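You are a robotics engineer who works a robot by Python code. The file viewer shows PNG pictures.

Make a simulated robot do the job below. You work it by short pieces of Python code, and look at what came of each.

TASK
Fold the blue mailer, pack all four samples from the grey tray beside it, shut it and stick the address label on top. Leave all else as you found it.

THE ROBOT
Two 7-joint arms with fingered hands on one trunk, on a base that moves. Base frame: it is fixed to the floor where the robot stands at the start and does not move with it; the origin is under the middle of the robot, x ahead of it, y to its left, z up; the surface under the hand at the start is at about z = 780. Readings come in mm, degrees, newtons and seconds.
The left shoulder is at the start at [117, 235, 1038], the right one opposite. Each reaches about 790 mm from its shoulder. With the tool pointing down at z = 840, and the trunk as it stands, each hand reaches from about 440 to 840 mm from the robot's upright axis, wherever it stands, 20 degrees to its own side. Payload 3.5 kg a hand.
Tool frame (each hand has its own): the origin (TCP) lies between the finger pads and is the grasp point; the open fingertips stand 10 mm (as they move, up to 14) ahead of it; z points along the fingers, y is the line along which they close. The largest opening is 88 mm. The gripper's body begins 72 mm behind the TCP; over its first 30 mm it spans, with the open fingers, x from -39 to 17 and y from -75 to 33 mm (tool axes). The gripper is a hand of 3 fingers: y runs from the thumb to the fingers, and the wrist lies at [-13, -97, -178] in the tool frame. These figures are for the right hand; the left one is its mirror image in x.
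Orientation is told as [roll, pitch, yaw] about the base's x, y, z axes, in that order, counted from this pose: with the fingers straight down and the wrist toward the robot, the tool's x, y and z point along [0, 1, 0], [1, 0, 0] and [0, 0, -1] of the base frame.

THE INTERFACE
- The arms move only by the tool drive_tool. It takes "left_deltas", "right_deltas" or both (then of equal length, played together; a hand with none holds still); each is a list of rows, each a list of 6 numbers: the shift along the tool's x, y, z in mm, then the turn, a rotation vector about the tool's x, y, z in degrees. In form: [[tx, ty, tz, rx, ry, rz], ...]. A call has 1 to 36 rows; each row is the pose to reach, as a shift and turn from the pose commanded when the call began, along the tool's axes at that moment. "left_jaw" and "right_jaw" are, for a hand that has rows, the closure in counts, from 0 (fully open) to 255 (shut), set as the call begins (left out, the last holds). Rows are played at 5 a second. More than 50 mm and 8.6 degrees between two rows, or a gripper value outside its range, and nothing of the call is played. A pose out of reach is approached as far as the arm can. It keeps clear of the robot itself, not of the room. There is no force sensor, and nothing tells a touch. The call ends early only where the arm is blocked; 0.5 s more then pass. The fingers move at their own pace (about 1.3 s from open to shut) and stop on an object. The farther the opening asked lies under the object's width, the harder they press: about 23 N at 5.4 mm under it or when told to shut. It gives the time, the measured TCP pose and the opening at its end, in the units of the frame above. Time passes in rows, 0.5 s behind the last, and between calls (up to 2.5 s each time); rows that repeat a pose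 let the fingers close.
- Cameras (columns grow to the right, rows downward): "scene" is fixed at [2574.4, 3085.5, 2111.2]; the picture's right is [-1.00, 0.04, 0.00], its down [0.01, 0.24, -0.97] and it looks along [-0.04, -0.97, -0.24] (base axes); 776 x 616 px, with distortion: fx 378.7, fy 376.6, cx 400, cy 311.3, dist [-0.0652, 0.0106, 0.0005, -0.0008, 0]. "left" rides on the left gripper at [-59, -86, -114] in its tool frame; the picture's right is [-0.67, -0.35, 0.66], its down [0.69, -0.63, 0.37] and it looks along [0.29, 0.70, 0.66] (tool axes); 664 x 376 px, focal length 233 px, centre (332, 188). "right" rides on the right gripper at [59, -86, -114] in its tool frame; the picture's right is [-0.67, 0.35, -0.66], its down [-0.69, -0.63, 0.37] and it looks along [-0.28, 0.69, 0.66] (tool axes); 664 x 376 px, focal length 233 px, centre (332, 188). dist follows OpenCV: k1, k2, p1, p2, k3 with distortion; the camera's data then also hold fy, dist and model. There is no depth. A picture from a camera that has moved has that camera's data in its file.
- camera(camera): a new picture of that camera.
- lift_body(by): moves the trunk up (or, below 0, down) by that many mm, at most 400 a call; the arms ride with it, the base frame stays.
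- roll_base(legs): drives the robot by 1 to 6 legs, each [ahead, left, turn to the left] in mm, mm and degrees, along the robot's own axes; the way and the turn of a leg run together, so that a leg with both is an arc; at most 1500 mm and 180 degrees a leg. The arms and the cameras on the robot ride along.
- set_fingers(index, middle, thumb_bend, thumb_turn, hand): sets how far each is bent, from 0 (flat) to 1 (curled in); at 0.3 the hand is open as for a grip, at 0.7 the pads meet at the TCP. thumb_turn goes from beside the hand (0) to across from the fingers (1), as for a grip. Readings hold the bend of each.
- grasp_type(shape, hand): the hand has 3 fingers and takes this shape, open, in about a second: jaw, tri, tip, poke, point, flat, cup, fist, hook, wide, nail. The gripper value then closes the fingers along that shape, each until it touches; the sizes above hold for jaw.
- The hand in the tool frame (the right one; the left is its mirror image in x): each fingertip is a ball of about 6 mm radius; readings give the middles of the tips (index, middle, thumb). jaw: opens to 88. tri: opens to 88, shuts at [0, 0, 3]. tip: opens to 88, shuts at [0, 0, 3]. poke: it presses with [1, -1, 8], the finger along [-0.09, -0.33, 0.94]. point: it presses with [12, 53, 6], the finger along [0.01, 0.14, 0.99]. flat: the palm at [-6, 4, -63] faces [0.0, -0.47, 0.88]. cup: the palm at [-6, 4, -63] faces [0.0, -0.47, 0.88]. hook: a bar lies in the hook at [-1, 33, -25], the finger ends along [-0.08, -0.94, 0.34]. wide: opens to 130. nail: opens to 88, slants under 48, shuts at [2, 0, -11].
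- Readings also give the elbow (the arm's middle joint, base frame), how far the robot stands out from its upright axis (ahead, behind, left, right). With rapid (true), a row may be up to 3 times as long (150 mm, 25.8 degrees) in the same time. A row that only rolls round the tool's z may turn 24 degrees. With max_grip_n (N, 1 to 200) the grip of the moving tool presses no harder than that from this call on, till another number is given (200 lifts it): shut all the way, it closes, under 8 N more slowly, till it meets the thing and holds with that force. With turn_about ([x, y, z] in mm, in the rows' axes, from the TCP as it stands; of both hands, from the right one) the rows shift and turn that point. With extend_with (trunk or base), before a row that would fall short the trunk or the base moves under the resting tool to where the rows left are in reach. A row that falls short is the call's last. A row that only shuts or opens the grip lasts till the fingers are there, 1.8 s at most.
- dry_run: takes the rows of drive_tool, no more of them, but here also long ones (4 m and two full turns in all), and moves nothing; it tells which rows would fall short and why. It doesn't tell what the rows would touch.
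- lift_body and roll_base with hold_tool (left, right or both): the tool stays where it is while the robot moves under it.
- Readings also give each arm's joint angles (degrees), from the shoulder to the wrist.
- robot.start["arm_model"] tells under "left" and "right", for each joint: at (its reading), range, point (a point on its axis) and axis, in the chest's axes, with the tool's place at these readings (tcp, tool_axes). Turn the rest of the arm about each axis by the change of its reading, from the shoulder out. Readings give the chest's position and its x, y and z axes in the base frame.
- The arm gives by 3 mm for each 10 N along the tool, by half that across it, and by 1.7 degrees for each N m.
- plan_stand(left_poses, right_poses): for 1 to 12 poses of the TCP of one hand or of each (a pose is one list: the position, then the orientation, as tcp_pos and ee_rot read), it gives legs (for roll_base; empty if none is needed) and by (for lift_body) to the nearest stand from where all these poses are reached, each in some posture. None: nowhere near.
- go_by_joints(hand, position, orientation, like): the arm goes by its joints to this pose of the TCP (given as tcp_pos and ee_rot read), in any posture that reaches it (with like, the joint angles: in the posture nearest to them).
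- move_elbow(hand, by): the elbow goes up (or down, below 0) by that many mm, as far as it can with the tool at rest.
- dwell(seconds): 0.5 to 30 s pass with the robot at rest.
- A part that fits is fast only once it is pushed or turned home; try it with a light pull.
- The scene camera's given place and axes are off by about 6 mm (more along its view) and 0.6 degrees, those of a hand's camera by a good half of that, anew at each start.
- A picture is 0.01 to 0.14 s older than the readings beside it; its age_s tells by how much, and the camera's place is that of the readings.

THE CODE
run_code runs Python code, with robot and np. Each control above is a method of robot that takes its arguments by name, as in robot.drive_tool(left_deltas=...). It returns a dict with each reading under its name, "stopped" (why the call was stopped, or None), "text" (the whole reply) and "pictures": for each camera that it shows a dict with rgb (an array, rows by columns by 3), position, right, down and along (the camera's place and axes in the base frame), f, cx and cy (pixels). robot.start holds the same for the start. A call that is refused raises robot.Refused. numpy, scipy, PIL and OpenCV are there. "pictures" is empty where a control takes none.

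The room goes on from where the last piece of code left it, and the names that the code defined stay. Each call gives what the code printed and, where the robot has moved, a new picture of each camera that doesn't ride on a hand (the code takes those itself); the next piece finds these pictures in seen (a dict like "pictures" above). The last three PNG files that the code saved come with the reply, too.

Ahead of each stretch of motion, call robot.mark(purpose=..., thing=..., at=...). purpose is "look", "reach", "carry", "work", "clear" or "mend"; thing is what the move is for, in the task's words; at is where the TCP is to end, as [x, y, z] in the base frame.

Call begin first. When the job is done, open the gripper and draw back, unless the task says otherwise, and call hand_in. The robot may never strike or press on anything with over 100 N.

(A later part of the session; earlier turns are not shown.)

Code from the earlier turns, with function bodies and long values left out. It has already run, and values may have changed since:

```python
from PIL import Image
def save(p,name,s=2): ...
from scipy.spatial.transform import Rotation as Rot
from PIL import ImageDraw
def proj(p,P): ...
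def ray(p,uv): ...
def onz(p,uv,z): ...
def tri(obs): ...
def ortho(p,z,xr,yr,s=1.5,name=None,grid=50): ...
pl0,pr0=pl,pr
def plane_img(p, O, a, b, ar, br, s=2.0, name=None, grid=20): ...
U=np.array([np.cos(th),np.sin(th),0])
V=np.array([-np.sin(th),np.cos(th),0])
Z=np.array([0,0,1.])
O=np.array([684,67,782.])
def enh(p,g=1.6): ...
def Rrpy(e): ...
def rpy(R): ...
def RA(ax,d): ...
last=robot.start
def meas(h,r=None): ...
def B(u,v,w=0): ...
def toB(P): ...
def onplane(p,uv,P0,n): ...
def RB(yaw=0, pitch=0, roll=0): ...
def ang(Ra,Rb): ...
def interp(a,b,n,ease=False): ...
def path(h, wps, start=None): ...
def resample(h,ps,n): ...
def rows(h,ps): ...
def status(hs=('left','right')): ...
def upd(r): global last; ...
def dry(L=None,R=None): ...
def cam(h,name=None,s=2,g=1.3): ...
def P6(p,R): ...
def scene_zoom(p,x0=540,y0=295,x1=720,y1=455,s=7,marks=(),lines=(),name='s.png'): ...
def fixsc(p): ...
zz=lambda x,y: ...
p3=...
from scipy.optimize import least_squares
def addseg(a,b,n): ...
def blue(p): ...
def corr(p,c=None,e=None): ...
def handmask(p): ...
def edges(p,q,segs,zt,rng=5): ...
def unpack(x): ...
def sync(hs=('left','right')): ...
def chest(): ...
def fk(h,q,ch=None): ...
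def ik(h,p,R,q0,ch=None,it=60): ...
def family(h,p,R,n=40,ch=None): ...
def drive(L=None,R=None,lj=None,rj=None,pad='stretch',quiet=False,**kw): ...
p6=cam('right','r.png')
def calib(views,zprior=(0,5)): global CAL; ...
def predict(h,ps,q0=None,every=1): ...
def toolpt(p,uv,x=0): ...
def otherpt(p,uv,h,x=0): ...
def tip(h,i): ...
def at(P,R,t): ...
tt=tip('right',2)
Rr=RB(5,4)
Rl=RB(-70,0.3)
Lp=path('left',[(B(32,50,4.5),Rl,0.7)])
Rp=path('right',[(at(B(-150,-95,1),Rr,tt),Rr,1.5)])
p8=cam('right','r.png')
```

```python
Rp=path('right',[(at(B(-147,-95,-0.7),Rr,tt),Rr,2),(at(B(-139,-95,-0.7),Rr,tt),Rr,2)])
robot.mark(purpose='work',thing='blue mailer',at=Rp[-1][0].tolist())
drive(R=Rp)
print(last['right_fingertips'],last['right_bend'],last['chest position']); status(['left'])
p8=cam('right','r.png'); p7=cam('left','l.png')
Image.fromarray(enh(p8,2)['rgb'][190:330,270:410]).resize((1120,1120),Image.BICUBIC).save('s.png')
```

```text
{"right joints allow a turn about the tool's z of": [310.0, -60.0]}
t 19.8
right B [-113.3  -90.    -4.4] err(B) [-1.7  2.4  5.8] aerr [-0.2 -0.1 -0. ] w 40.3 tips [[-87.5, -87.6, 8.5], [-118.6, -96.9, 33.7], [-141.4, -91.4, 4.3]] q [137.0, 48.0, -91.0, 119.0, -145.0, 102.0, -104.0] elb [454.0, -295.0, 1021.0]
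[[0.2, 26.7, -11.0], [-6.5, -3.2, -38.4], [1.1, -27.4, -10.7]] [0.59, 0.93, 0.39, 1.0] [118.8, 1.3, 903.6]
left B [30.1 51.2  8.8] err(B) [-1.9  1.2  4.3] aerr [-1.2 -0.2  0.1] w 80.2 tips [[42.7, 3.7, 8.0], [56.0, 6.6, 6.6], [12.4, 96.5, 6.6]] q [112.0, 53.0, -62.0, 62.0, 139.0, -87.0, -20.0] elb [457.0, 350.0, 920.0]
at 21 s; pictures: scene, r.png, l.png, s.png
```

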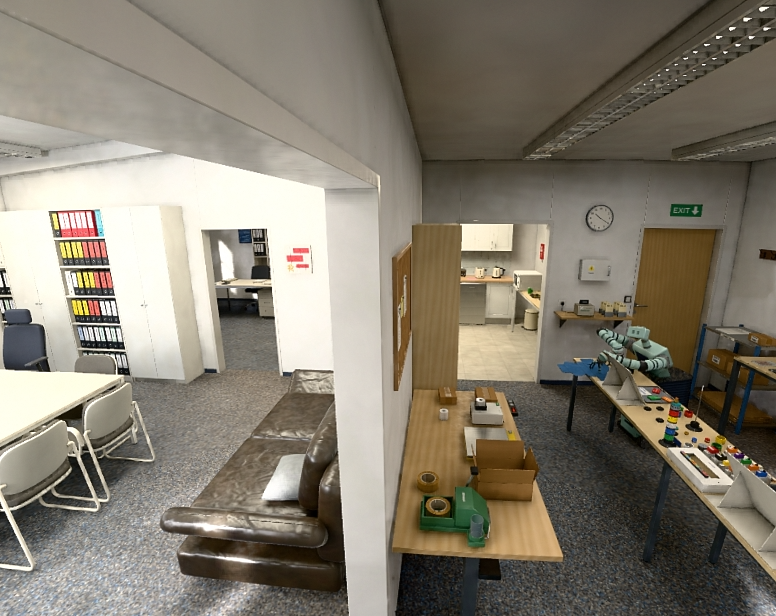

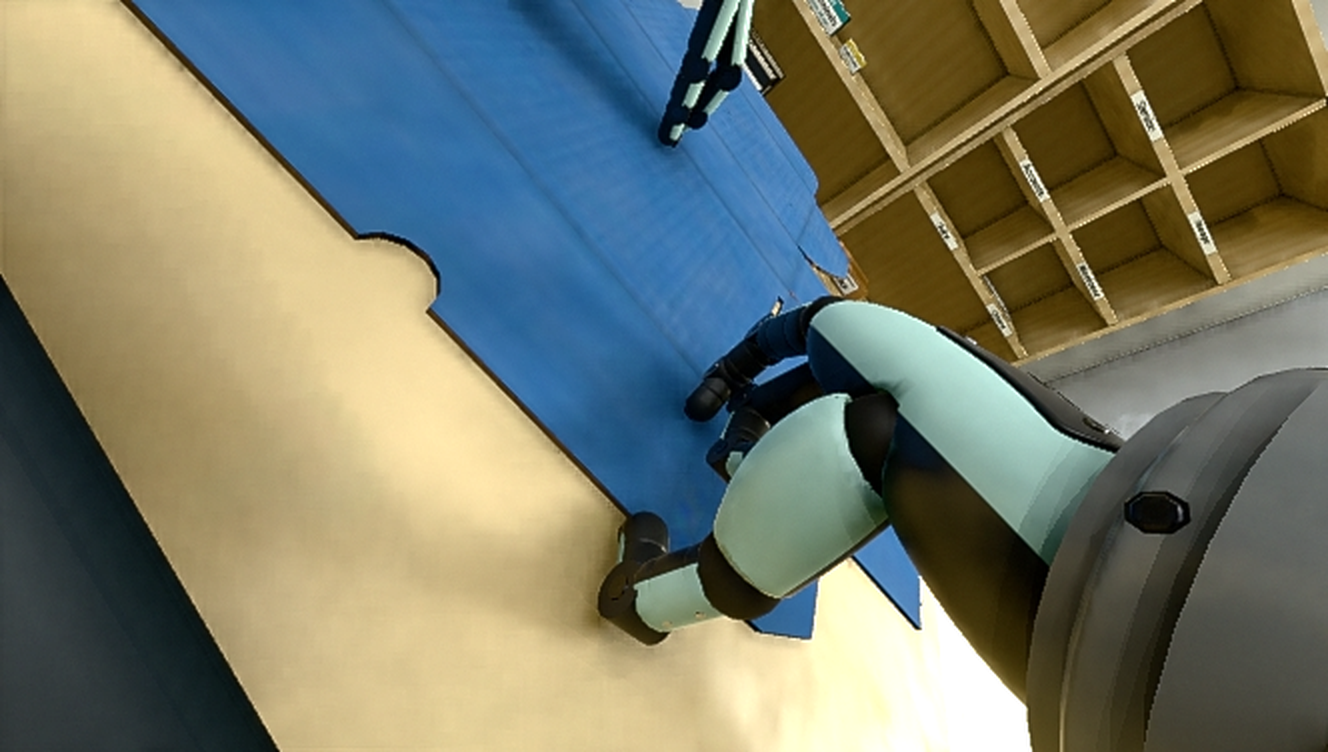

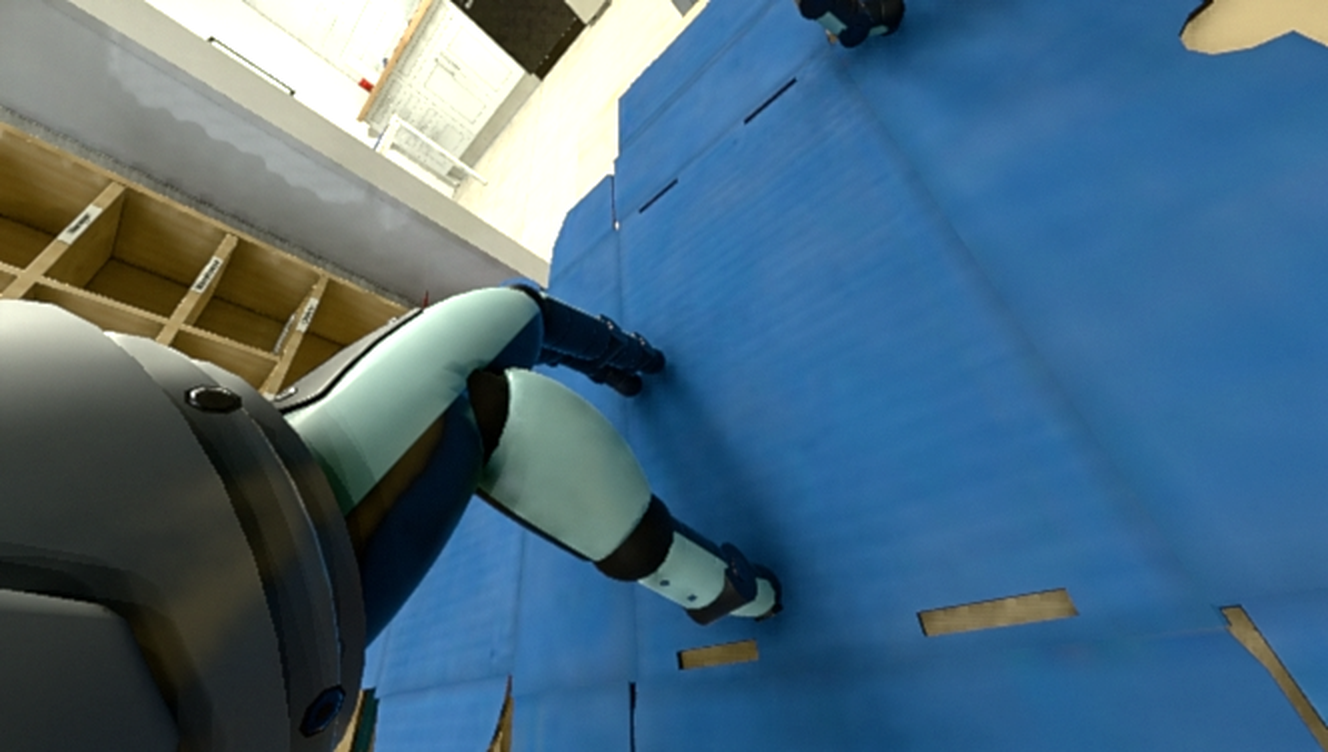

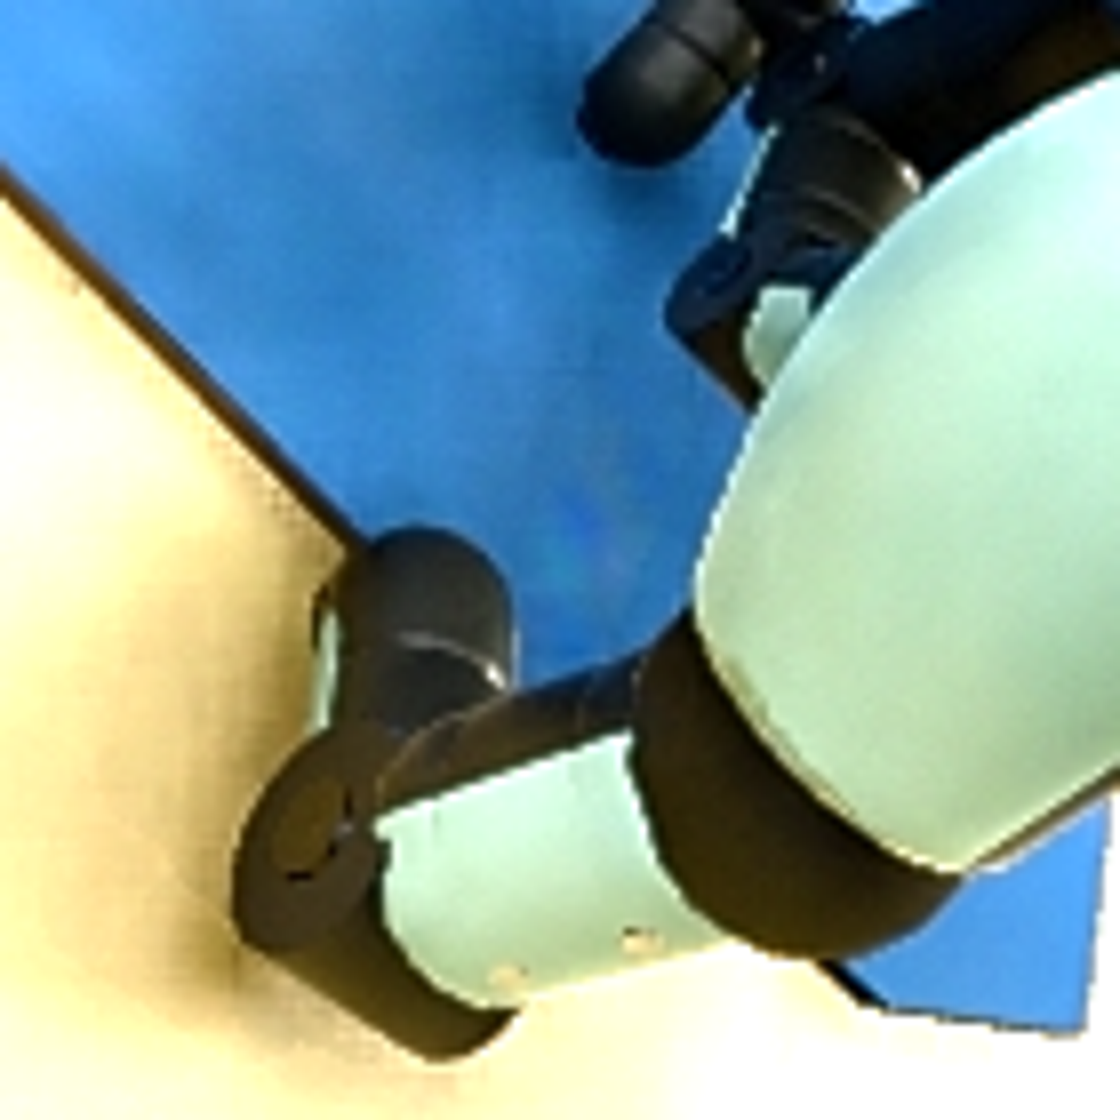

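```python
def enh2(p,g=1.6):
    q=corr(p); a=p['rgb'].astype(float); q['rgb']=np.clip(a*g,0,255).astype('u1'); return q
plane_img(enh2(pr0),O,U,V,(-150,340),(-270,30),3,'or.png',grid=10)
plane_img(enh2(p3,1.8),O,U,V,(-150,100),(-130,150),4,'ol.png',grid=10)
plane_img(enh2(p8,1.8),O,U,V,(-170,70),(-200,80),4,'s.png',grid=10)
```

```text
at 21 s; pictures: or.png, ol.png, s.png
```

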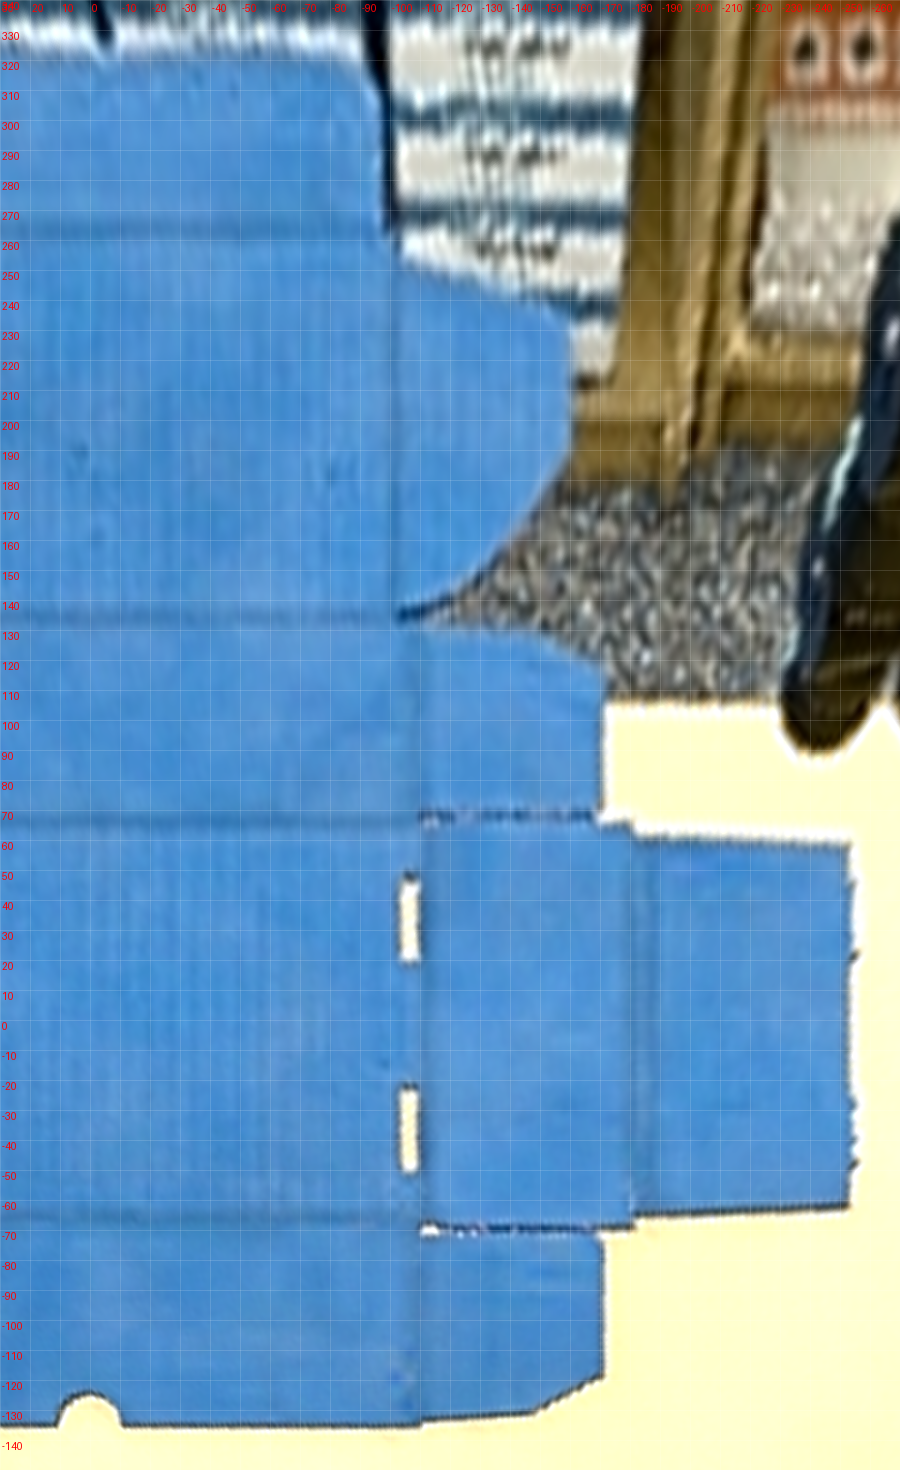

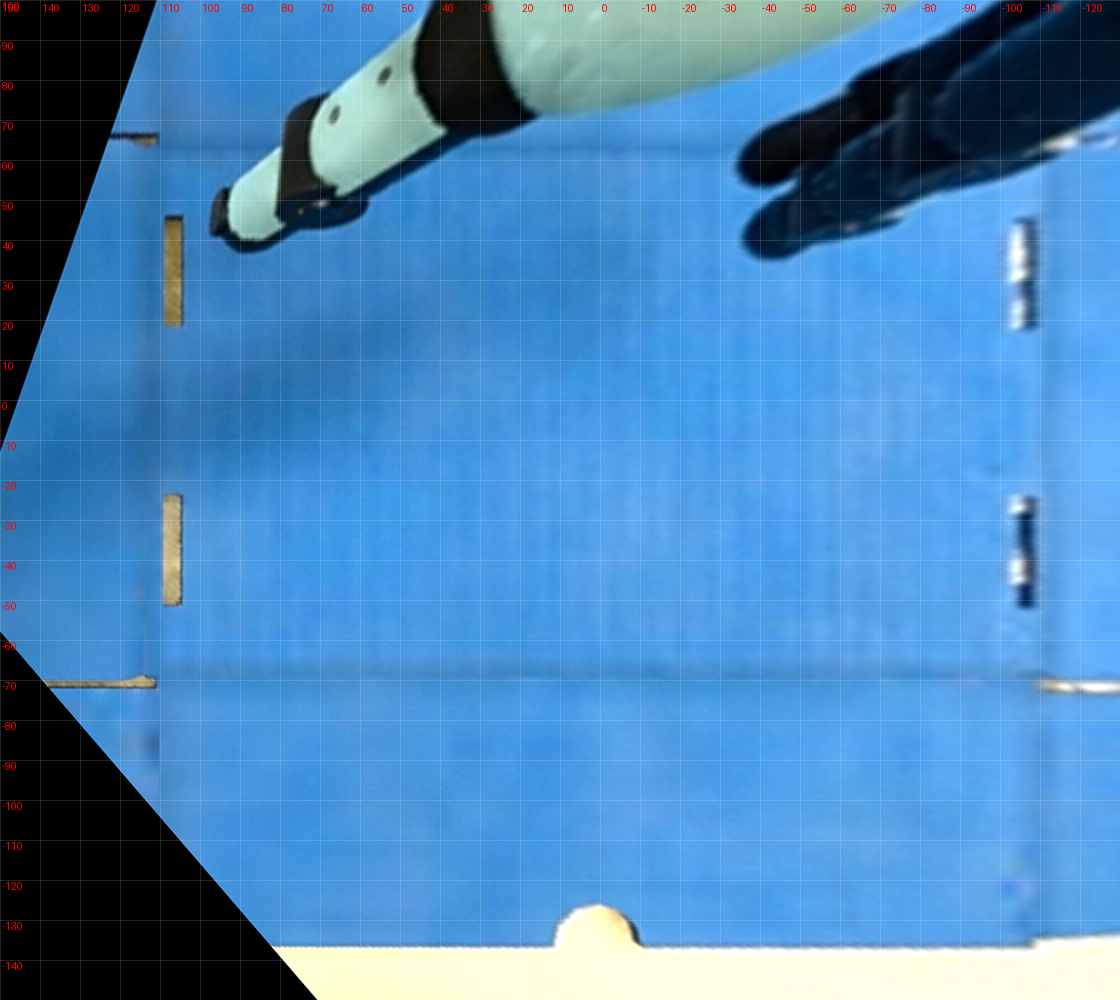

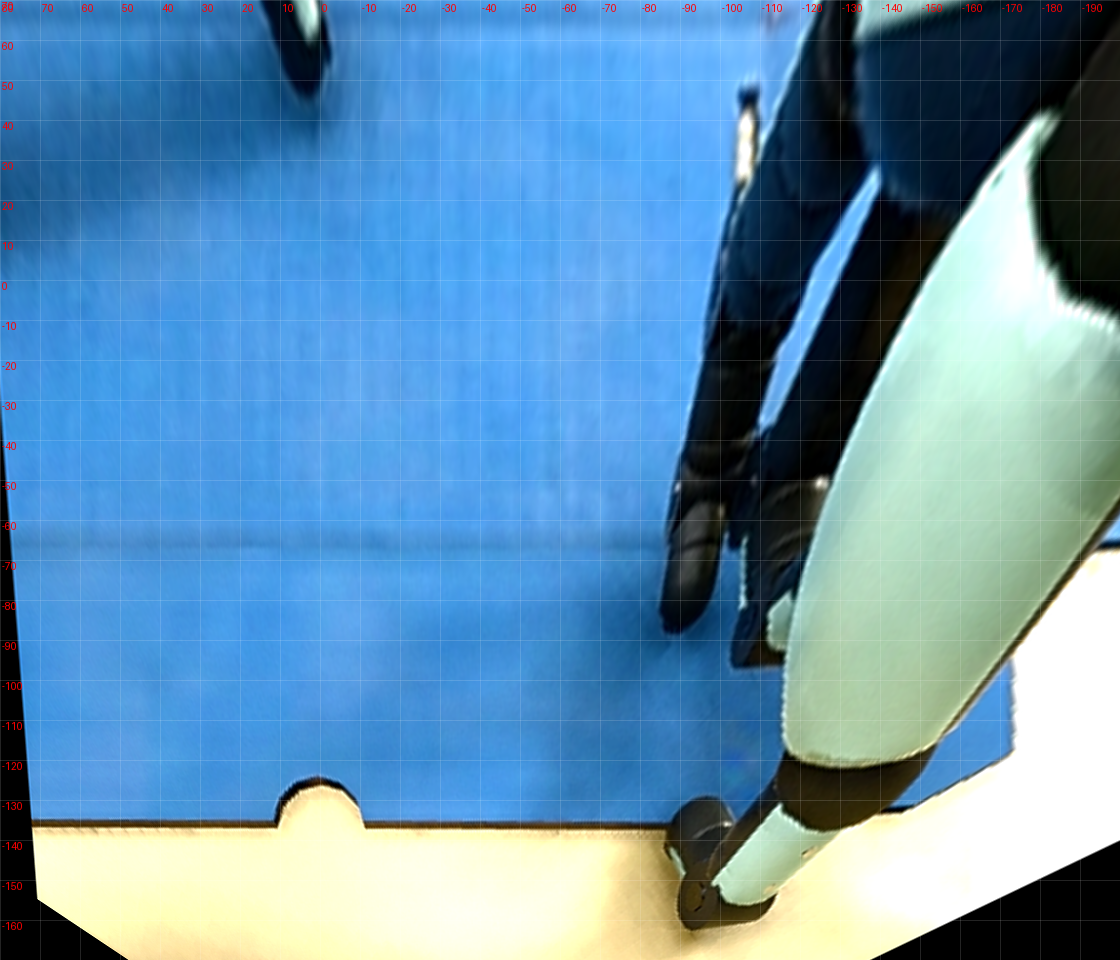

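```python
Rp=path('right',[(at(B(-135,-95,-0.7),Rr,tt),Rr,1.5)])
drive(R=Rp)
print(last['right_fingertips'],last['right_bend'])
p8=cam('right')
a=enh(p8,2)['rgb'][190:330,270:410]
Rr2=RB(5,9)
Rp=path('right',[(at(B(-134,-95,6),Rr,tt),RB(5,5),2),(at(B(-133,-95,14),Rr2,tt),Rr2,3)])
Rp=path('right',[(at(B(-134.3,-95,6),RB(5,6),tt),RB(5,6),2.5),(at(B(-133,-95,14),Rr2,tt),Rr2,3)])
drive(R=Rp)
print(last['right_fingertips'],last['right_bend'])
p8=cam('right','r.png'); p7=cam('left','l.png')
Image.fromarray(np.hstack([a,enh(p8,2)['rgb'][190:330,270:410]])).resize((1400,700),Image.BICUBIC).save('s.png')
```

```text
{"right joints allow a turn about the tool's z of": [310.0, -60.0]}
t 23.9
right B [-110.1  -89.7   -5.8] err(B) [-2.5  2.7  4.4] aerr [-0.1 -0.1 -0. ] w 40.8 tips [[-85.7, -85.8, 7.7], [-115.4, -96.6, 32.3], [-138.1, -88.9, 3.9]] q [137.0, 48.0, -91.0, 119.0, -146.0, 102.0, -104.0] elb [454.0, -291.0, 1017.0]
[[1.7, 25.5, -11.7], [-6.5, -3.2, -38.4], [3.2, -27.1, -11.7]] [0.61, 0.93, 0.39, 1.0]
{"right joints allow a turn about the tool's z of": [310.0, -70.0]}
t 26.6
right B [-106.6  -90.1    9.8] err(B) [-1.7  2.2  2.9] aerr [-0.2 -0.1 -0.1] w 40.5 tips [[-82.1, -87.3, 24.5], [-115.3, -97.2, 47.2], [-134.7, -92.6, 17.9]] q [140.0, 48.0, -93.0, 121.0, -149.0, 104.0, -103.0] elb [449.0, -290.0, 1031.0]
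[[0.7, 26.7, -10.6], [-6.5, -3.2, -38.4], [-0.1, -26.6, -12.5]] [0.59, 0.93, 0.39, 1.0]
at 27 s; pictures: scene, r.png, l.png, s.png
```

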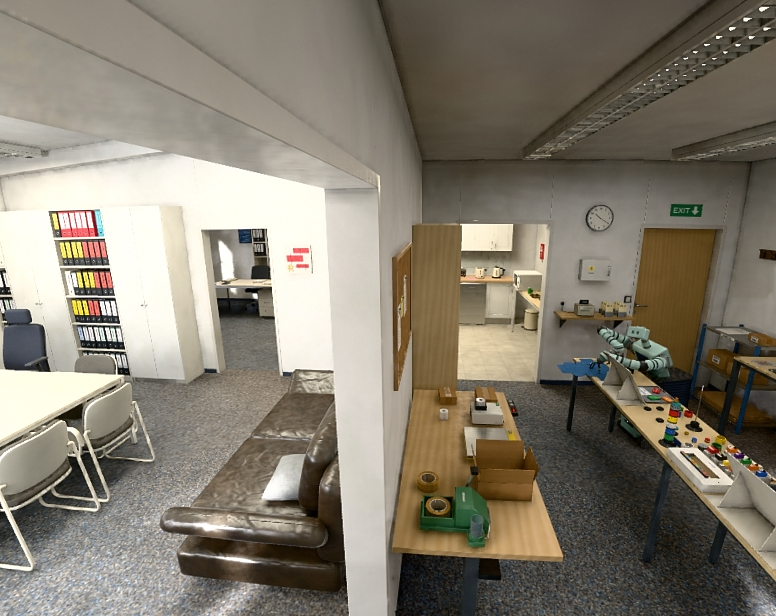

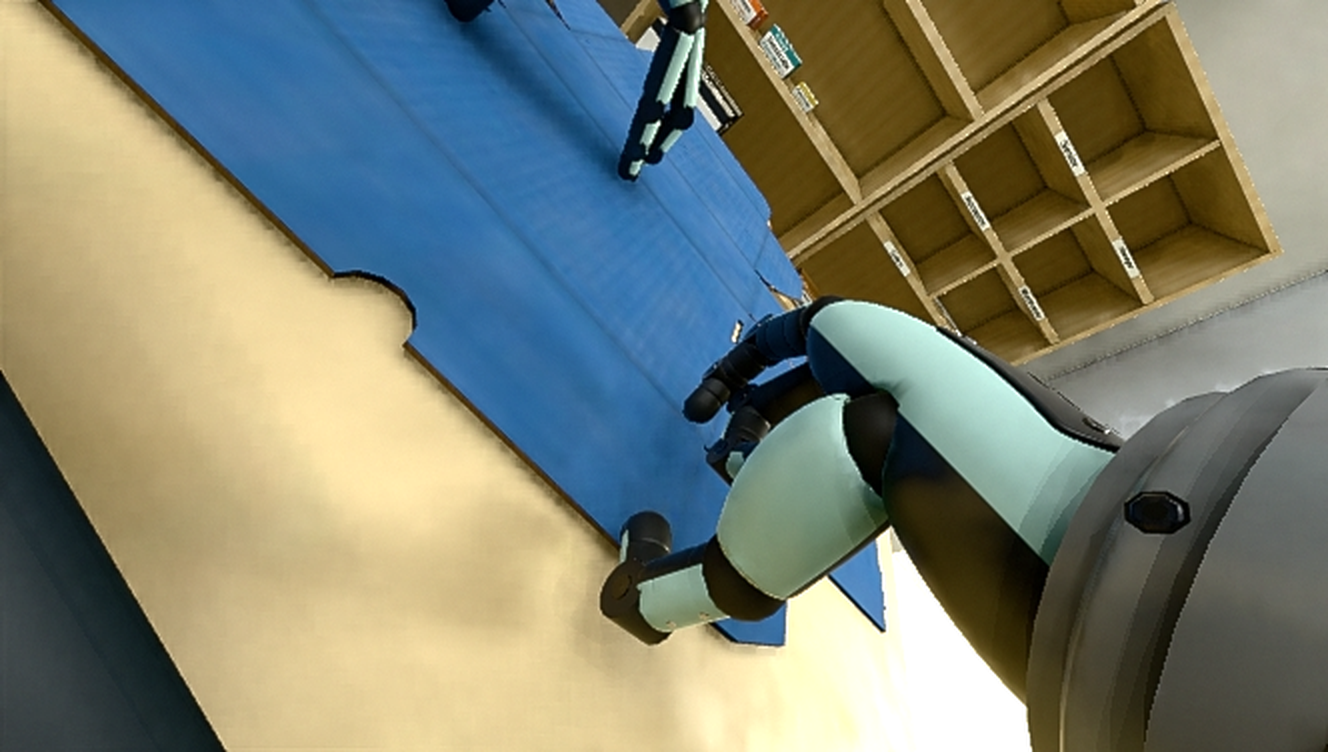

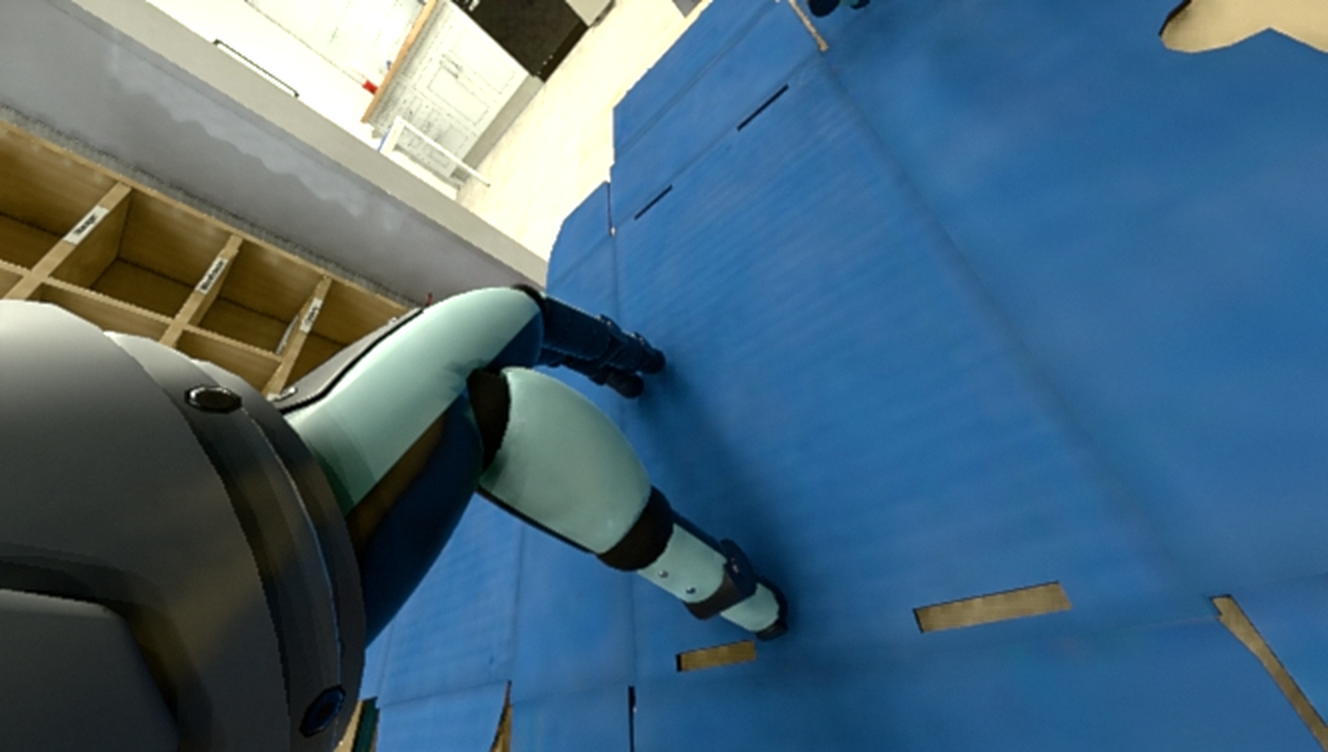

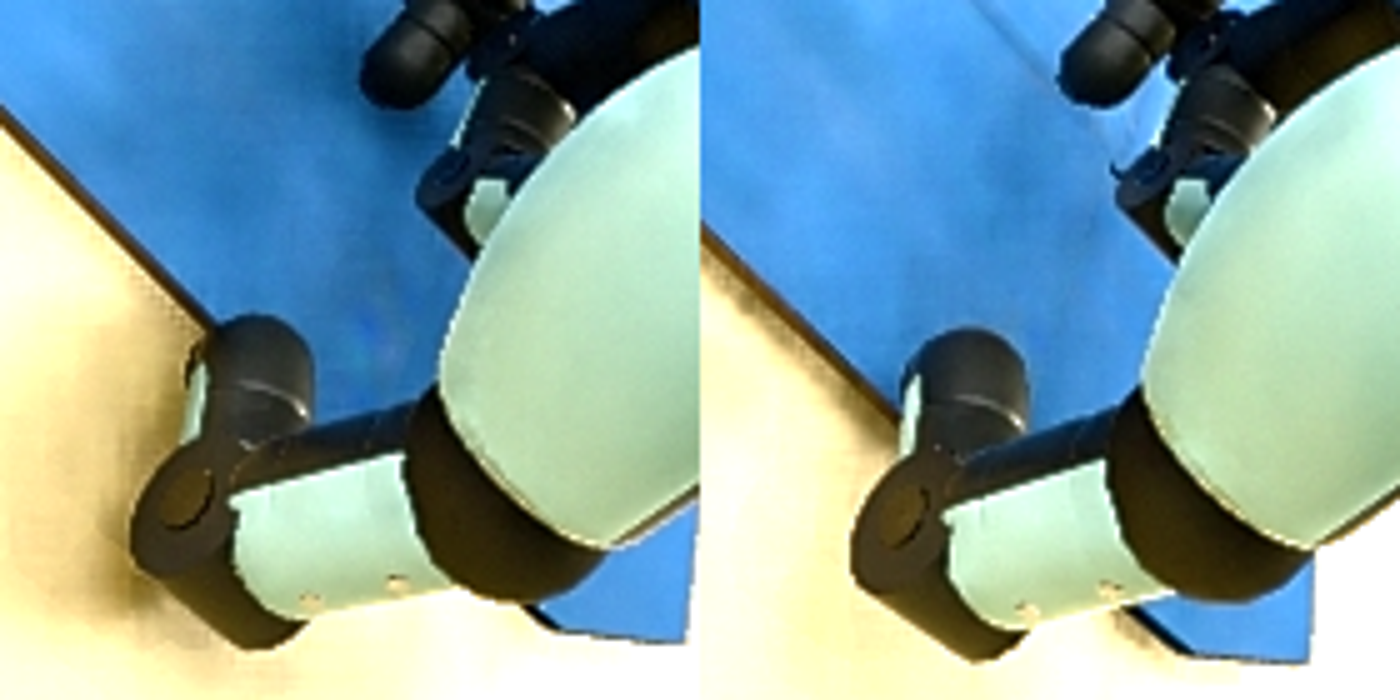

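```python
T0=dict(O=O.copy(),U=U.copy(),V=V.copy())
# panels: name: (parent, hinge point(u,v), hinge axis(u,v) such that + folds up, polygon)
def mir(poly,s): return [(a,s*b) for a,b in poly]
PAN={'floor':(None,None,None,[(-66,-111),(-66,111),(66,111),(66,-111)]),
 'fw':('floor',(-66,0),(0,1),[(-66,109),(-134,109),(-134,11),(-126,7),(-123,0),(-126,-7),(-134,-11),(-134,-109),(-66,-109)]),
 'bw':('floor',(66,0),(0,-1),[(66,109),(135,109),(135,-109),(66,-109)]),
 'lid':('bw',(135,0),(0,-1),[(135,101.5),(264,101.5),(264,-101.5),(135,-101.5)]),
 'tuck':('lid',(264,0),(0,-1),[(264,97),(305,97),(317,92),(322,82),(322,-82),(317,-92),(305,-97),(264,-97)])}
for s,n in((1,'L'),(-1,'R')):
    PAN['fe'+n]=('fw',(0,s*109),(s,0),mir([(-69,109),(-69,166),(-73,171),(-117,171),(-129,147),(-132,109)],s))
    PAN['be'+n]=('bw',(0,s*109),(s,0),mir([(69,109),(69,166),(73,171),(118,171),(130,147),(133,109)],s))
    PAN['ow'+n]=('floor',(0,s*111.5),(s,0),mir([(-67,111.5),(-67,180),(67,180),(67,111.5)],s))
    PAN['ts'+n]=('ow'+n,(0,s*180),(s,0),mir([(-63,180),(-63,186),(63,186),(63,180)],s))
    PAN['iw'+n]=('ts'+n,(0,s*186),(s,0),mir([(-63,186),(-60,253),(-48,253),(-46,256),(-24,256),(-22,253),(22,253),(24,256),(46,256),(48,253),(60,253),(63,186)],s))
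    PAN['df'+n]=('lid',(0,s*101.5),(s,0),mir([(137,101.5),(143,121),(163,141),(192,160),(236,160),(255,101.5)],s))
ST={k:0. for k in PAN}; ST.update(du=-1.5,dv=0.4,yaw=0.,dw=0.,rx=0.,ry=0.)
def TF(name,S):
    par,hp,ax,_=PAN[name]
    if par is None:
        M=np.stack([T0['U'],T0['V'],Z],1)
        return M@Rot.from_euler('xyz',[S['rx'],S['ry'],S['yaw']],degrees=True).as_matrix(),T0['O']+M@np.array([S['du'],S['dv'],S['dw']])
    R,t=TF(par,S); Rh=RA([ax[0],ax[1],0],S[name]); c=np.array([hp[0],hp[1],-1.])
    return R@Rh,t+R@(c-Rh@c)
def PT(name,a,b,w=0,S=None,**kw):
    S=dict(S or ST,**kw); R,t=TF(name,S); return t+R@np.array([a,b,w],float)
def overlay(p,name,S=None,s=2,g=1.6,crop=None,draw=True,gam=1.0):
    q=corr(p) if 'hand' in p else p; S=S or ST
    rgb=np.clip(255*(p['rgb']/255.)**gam*g,0,255).astype('u1')
    x0,y0,x1,y1=crop or (0,0,rgb.shape[1],rgb.shape[0])
    I=Image.fromarray(rgb[y0:y1,x0:x1]).resize((int((x1-x0)*s),int((y1-y0)*s)),Image.BICUBIC); D=ImageDraw.Draw(I,'RGBA')
    if draw:
      for k,(par,hp,ax,poly) in PAN.items():
        R,t=TF(k,S); P=np.array([t+R@np.array([a,b,0]) for a,b in poly+[poly[0]]])
        for i in range(len(poly)):
            n=max(2,int(np.linalg.norm(P[i+1]-P[i])/3)); Q=np.linspace(P[i],P[i+1],n); uv,z=proj(q,Q); uv=(uv-[x0-.5,y0-.5])*s
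            for a,zz_ in zip(uv,z):
                if zz_>5: D.point([tuple(a),(a[0]+1,a[1])],fill=(255,60,0,255) if k[:2] in('fe','be','df') else (255,255,0,255))
    if name: I.save(name)
    return I
def fit(obs,free,S=None,sig=None):
    S=dict(S or ST)
    def res(x):
        T=dict(S); T.update(zip(free,x)); r=[]
        for o in obs:
            q=corr(o[0]) if 'hand' in o[0] else o[0]; uv=np.array(o[1],float)
            a=proj(q,PT(o[2],*o[3],S=T))[0]
            if len(o)==4: r+=list(a-uv)
            else:
                A=PT(o[2],*o[3],S=T)-q['position']; Bq=PT(o[2],*o[4],S=T)-q['position']; n=np.cross(A,Bq); n/=np.linalg.norm(n)
                r.append(ray(q,uv)@n*q['f'])
        return np.r_[r,(x-np.array([S[k] for k in free]))/50]
    s=least_squares(res,[S[k] for k in free]); S.update(zip(free,s.x))
    print({k:round(S[k],1) for k in free},'res',s.fun[:-len(free)].round(1)); return S
H=lambda x,y:(x/2-.5,y/2-.5)
obs=[(p7,H(914,609),'floor',(-21,104.3)),(p7,H(1058,582),'floor',(-49,104.3)),(p7,H(1071,607),'floor',(-49,109.8)),(p7,H(676,656),'floor',(49,104.3)),(p7,H(754,641),'floor',(21,104.3)),(p7,H(787,85),'floor',(-49,-107)),(p7,H(636,219),'floor',(49,-107))]
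S=fit(obs,['du','dv','yaw'])
obs2=[(p8,H(333,274),'fw',(-134,11)),(p8,H(407,343),'fw',(-134,-11)),(p8,H(45,0),'fw',(-134,11),(-134,100)),(p8,H(590,518),'fw',(-134,11),(-134,100)),(p8,H(783,644),'feR',(-117,-171))]
S=fit(obs+obs2,['du','dv','yaw','fw'],S); ST=S
overlay(p7,'l.png');overlay(p8,'r.png');overlay(pr0,'s.png',S=dict(ST,du=-1.5,dv=.4,yaw=0,fw=0));
```

```text
{'du': np.float64(1.6), 'dv': np.float64(-0.4), 'yaw': np.float64(1.1)} res [-1.5 -0.4 -0.  -1.3  2.1  1.9 -1.  -0.7 -0.6 -0.9 -0.1  0.9 -0.9  0.2]
{'du': np.float64(1.5), 'dv': np.float64(-0.3), 'yaw': np.float64(1.0), 'fw': np.float64(2.6)} res [-1.5 -0.   0.1 -0.7  2.3  2.6 -1.1 -0.6 -0.7 -0.7  0.3  0.7 -0.7 -0.
  1.7  0.9  0.2  0.1 -0.2 -0.3 -0.6  1.7]
at 27 s; pictures: l.png, r.png, s.png
```

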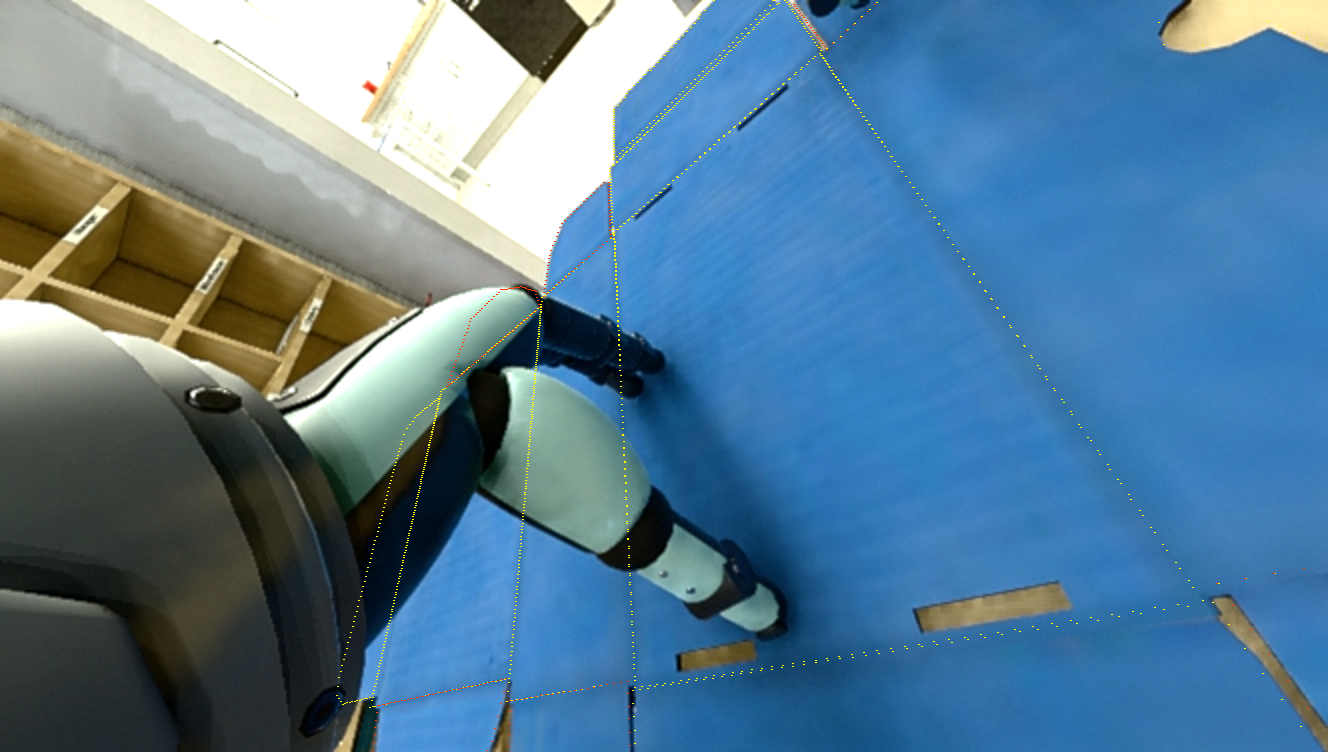

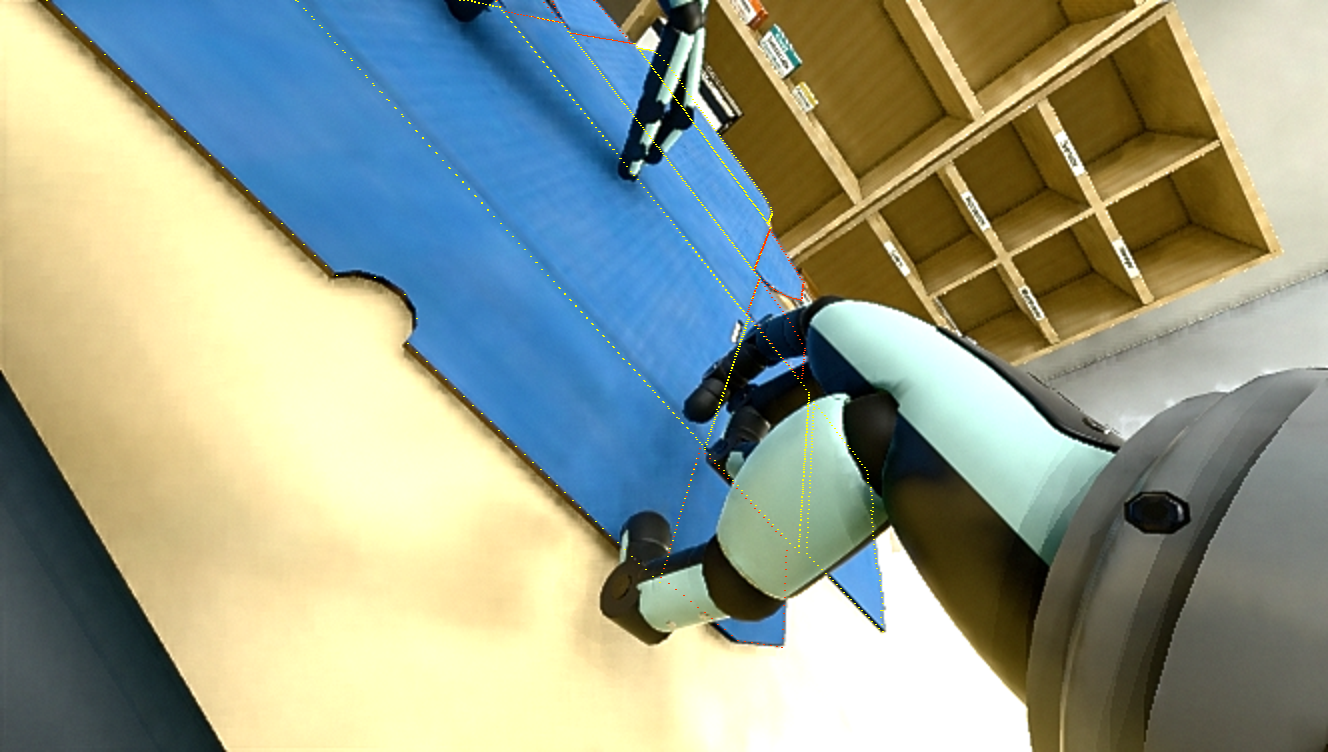

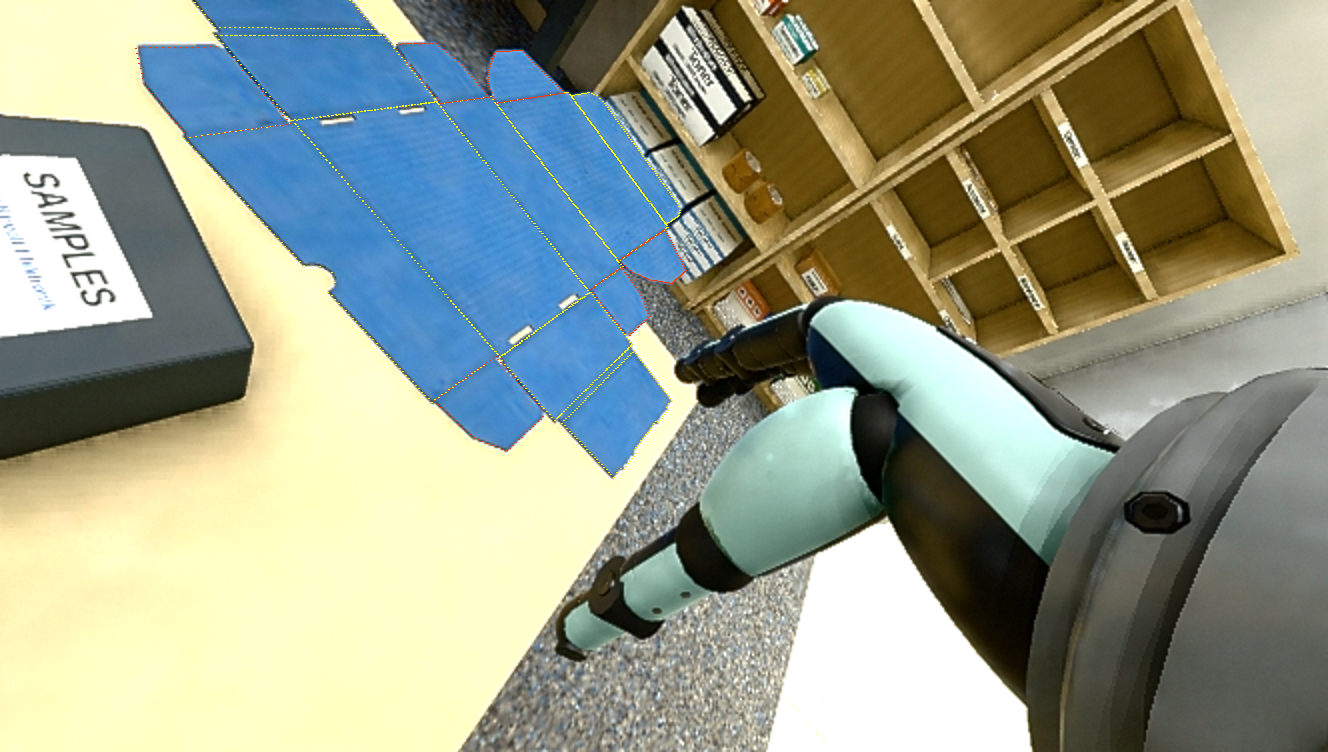

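```python
sync(['right']); tt=np.array([-0.2,-26.8,-11.6])
def F(u,v,w=0): return PT('floor',u,v,w)
def RF(yaw=0,pitch=0,roll=0): return RB(yaw+ST['yaw'],pitch,roll)
Rr=RF(4,4)
wps=[(at(F(-144,-90,11),Rr,tt),Rr,6),(at(F(-143,-90,3.3),Rr,tt),Rr,4),(at(F(-138.5,-90,3.3),Rr,tt),Rr,2.5)]
for k,a in enumerate((5,8,11,14,17,20,23,26)):
    R_=RF(4+k*0.7,4+(a-2.6)*0.55); e=PT('fw',-134,-90,fw=a)
    wps.append((at(e+U*(-4.3+k*0.35)+Z*1.0,R_,tt),R_,10))
Rp=path('right',wps)
Lp=path('left',[(B(32,50,3.2),RB(-70,-1.0),0.5)])
robot.mark(purpose='work',thing='blue mailer',at=Rp[-1][0].tolist())
drive(L=Lp,R=Rp,pad='hold')
print(last['right_fingertips'],last['right_bend'])
p8=cam('right'); p7=cam('left'); overlay(p7,'l.png',S=dict(ST,fw=26));overlay(p8,'r.png',S=dict(ST,fw=26));
```

```text
{"left joints allow a turn about the tool's z of": [30.0, -170.0], "right joints allow a turn about the tool's z of": [310.0, -70.0]}
t 29.7
left B [30.  51.4  9.3] err(B) [-2.   1.4  6.1] aerr [-1.6 -0.3  0.4] w 87.8 tips [[42.9, 4.0, 7.7], [56.6, 6.1, 6.5], [12.9, 97.8, 7.4]] q [113.0, 53.0, -63.0, 62.0, 138.0, -87.0, -19.0] elb [460.0, 346.0, 920.0]
right B [-97.  -88.8  26.3] err(B) [-0.1 -1.4 -1.1] aerr [ 0.4  0.1 -0.1] w 39.1 tips [[-75.3, -83.5, 44.1], [-109.8, -97.8, 62.1], [-125.5, -93.1, 29.7]] q [142.0, 50.0, -94.0, 124.0, -156.0, 101.0, -102.0] elb [441.0, -299.0, 1041.0]
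[[1.6, 26.5, -10.6], [-6.5, -3.2, -38.4], [0.6, -26.6, -11.6]] [0.6, 0.93, 0.39, 1.0]
at 30 s; pictures: scene, l.png, r.png
```

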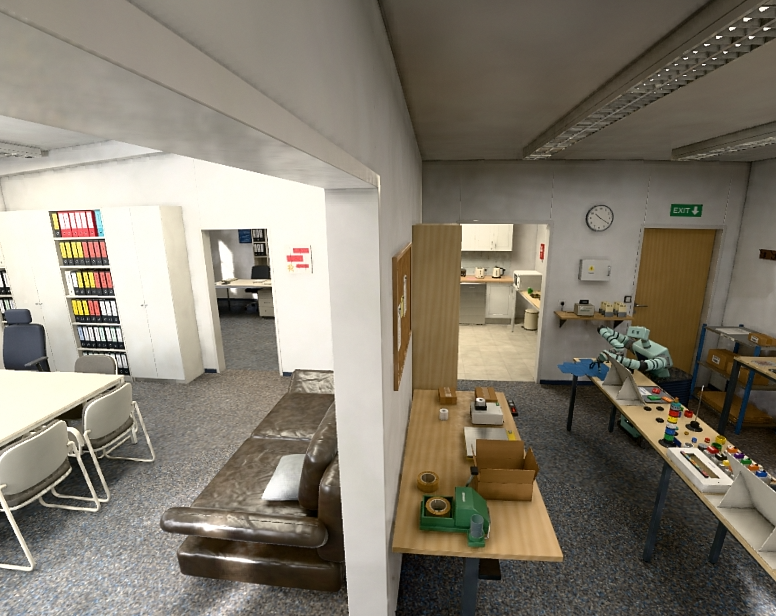

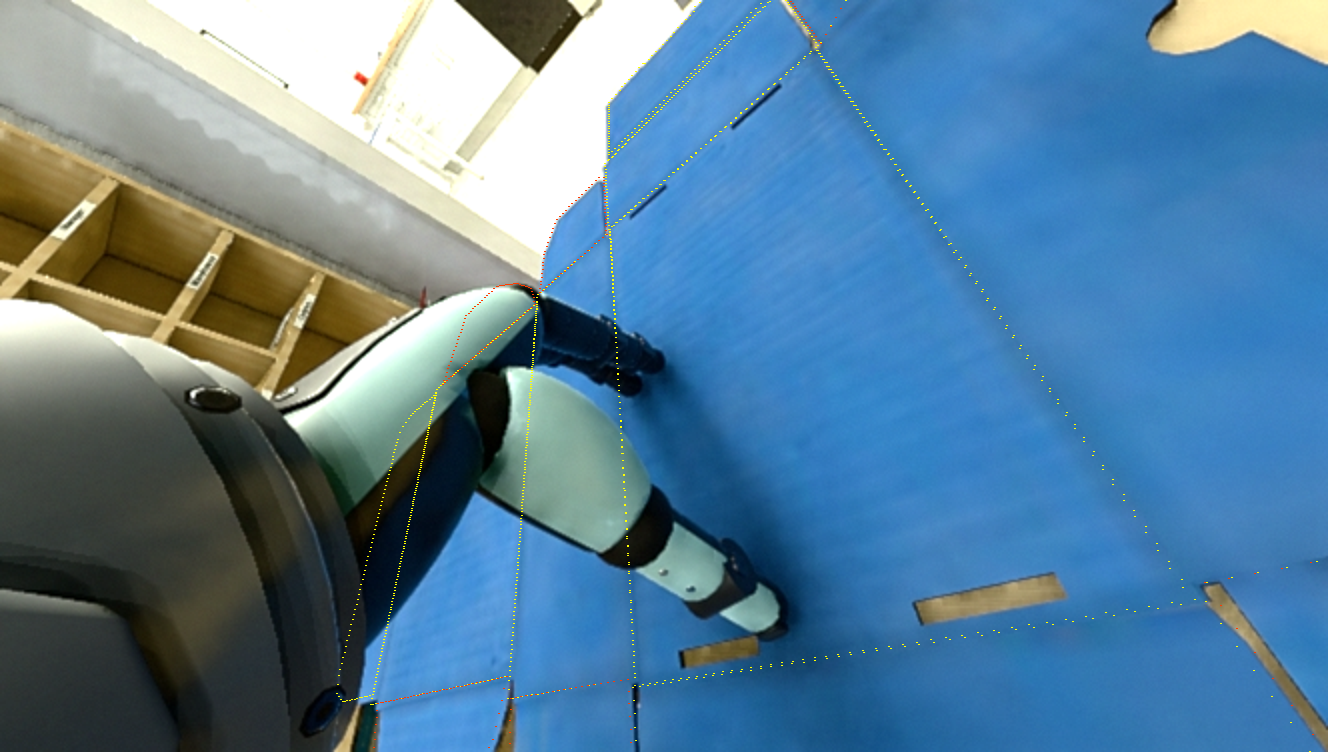

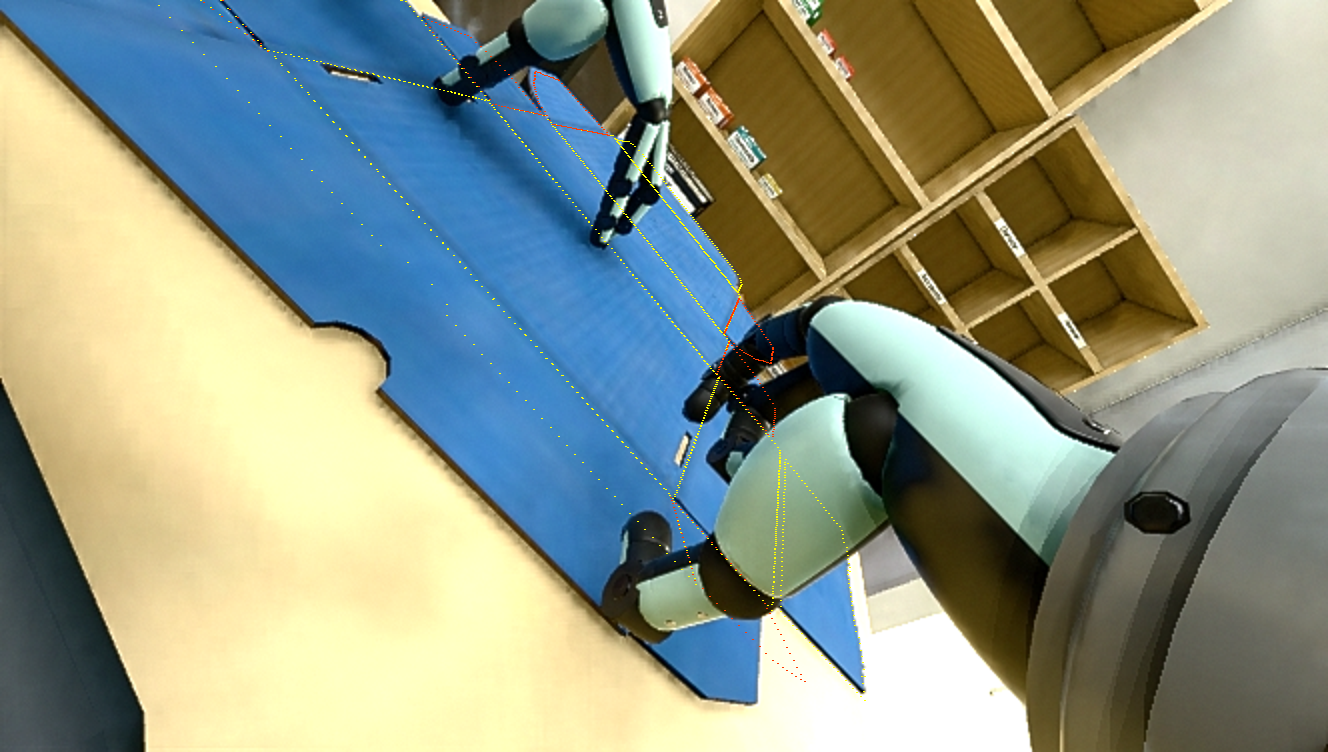

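```python
obs=[(p7,H(914,603),'floor',(-21,104.3)),(p7,H(1054,573),'floor',(-49,104.3)),(p7,H(1067,597),'floor',(-49,109.8)),(p7,H(679,652),'floor',(49,104.3)),(p7,H(757,636),'floor',(21,104.3)),(p7,H(780,84),'floor',(-49,-107)),(p7,H(630,216),'floor',(49,-107))]
obs2=[(p8,H(314,323),'fw',(-134,11)),(p8,H(380,389),'fw',(-134,-11)),(p8,H(0,17),'fw',(-134,11),(-134,100)),(p8,H(590,596),'fw',(-134,11),(-134,100)),(p8,H(756,703),'feR',(-117,-171)),(p8,H(863,688),'iwR',(-60,-253))]
ST=fit(obs+obs2,['du','dv','yaw','fw'])
overlay(p8,'r.png',crop=(100,100,460,376),s=4,draw=False,g=1.2);
```

```text
{'du': np.float64(2.2), 'dv': np.float64(-0.7), 'yaw': np.float64(1.8), 'fw': np.float64(1.8)} res [-1.6  0.1  0.5 -0.3  2.6  3.1 -1.6  0.6 -1.4  0.2 -0.4  0.1 -1.1  1.
  1.9  2.   1.1  0.9 -0.8  0.2  0.9  1.8  0.8  2.5]
at 30 s; pictures: r.png
```

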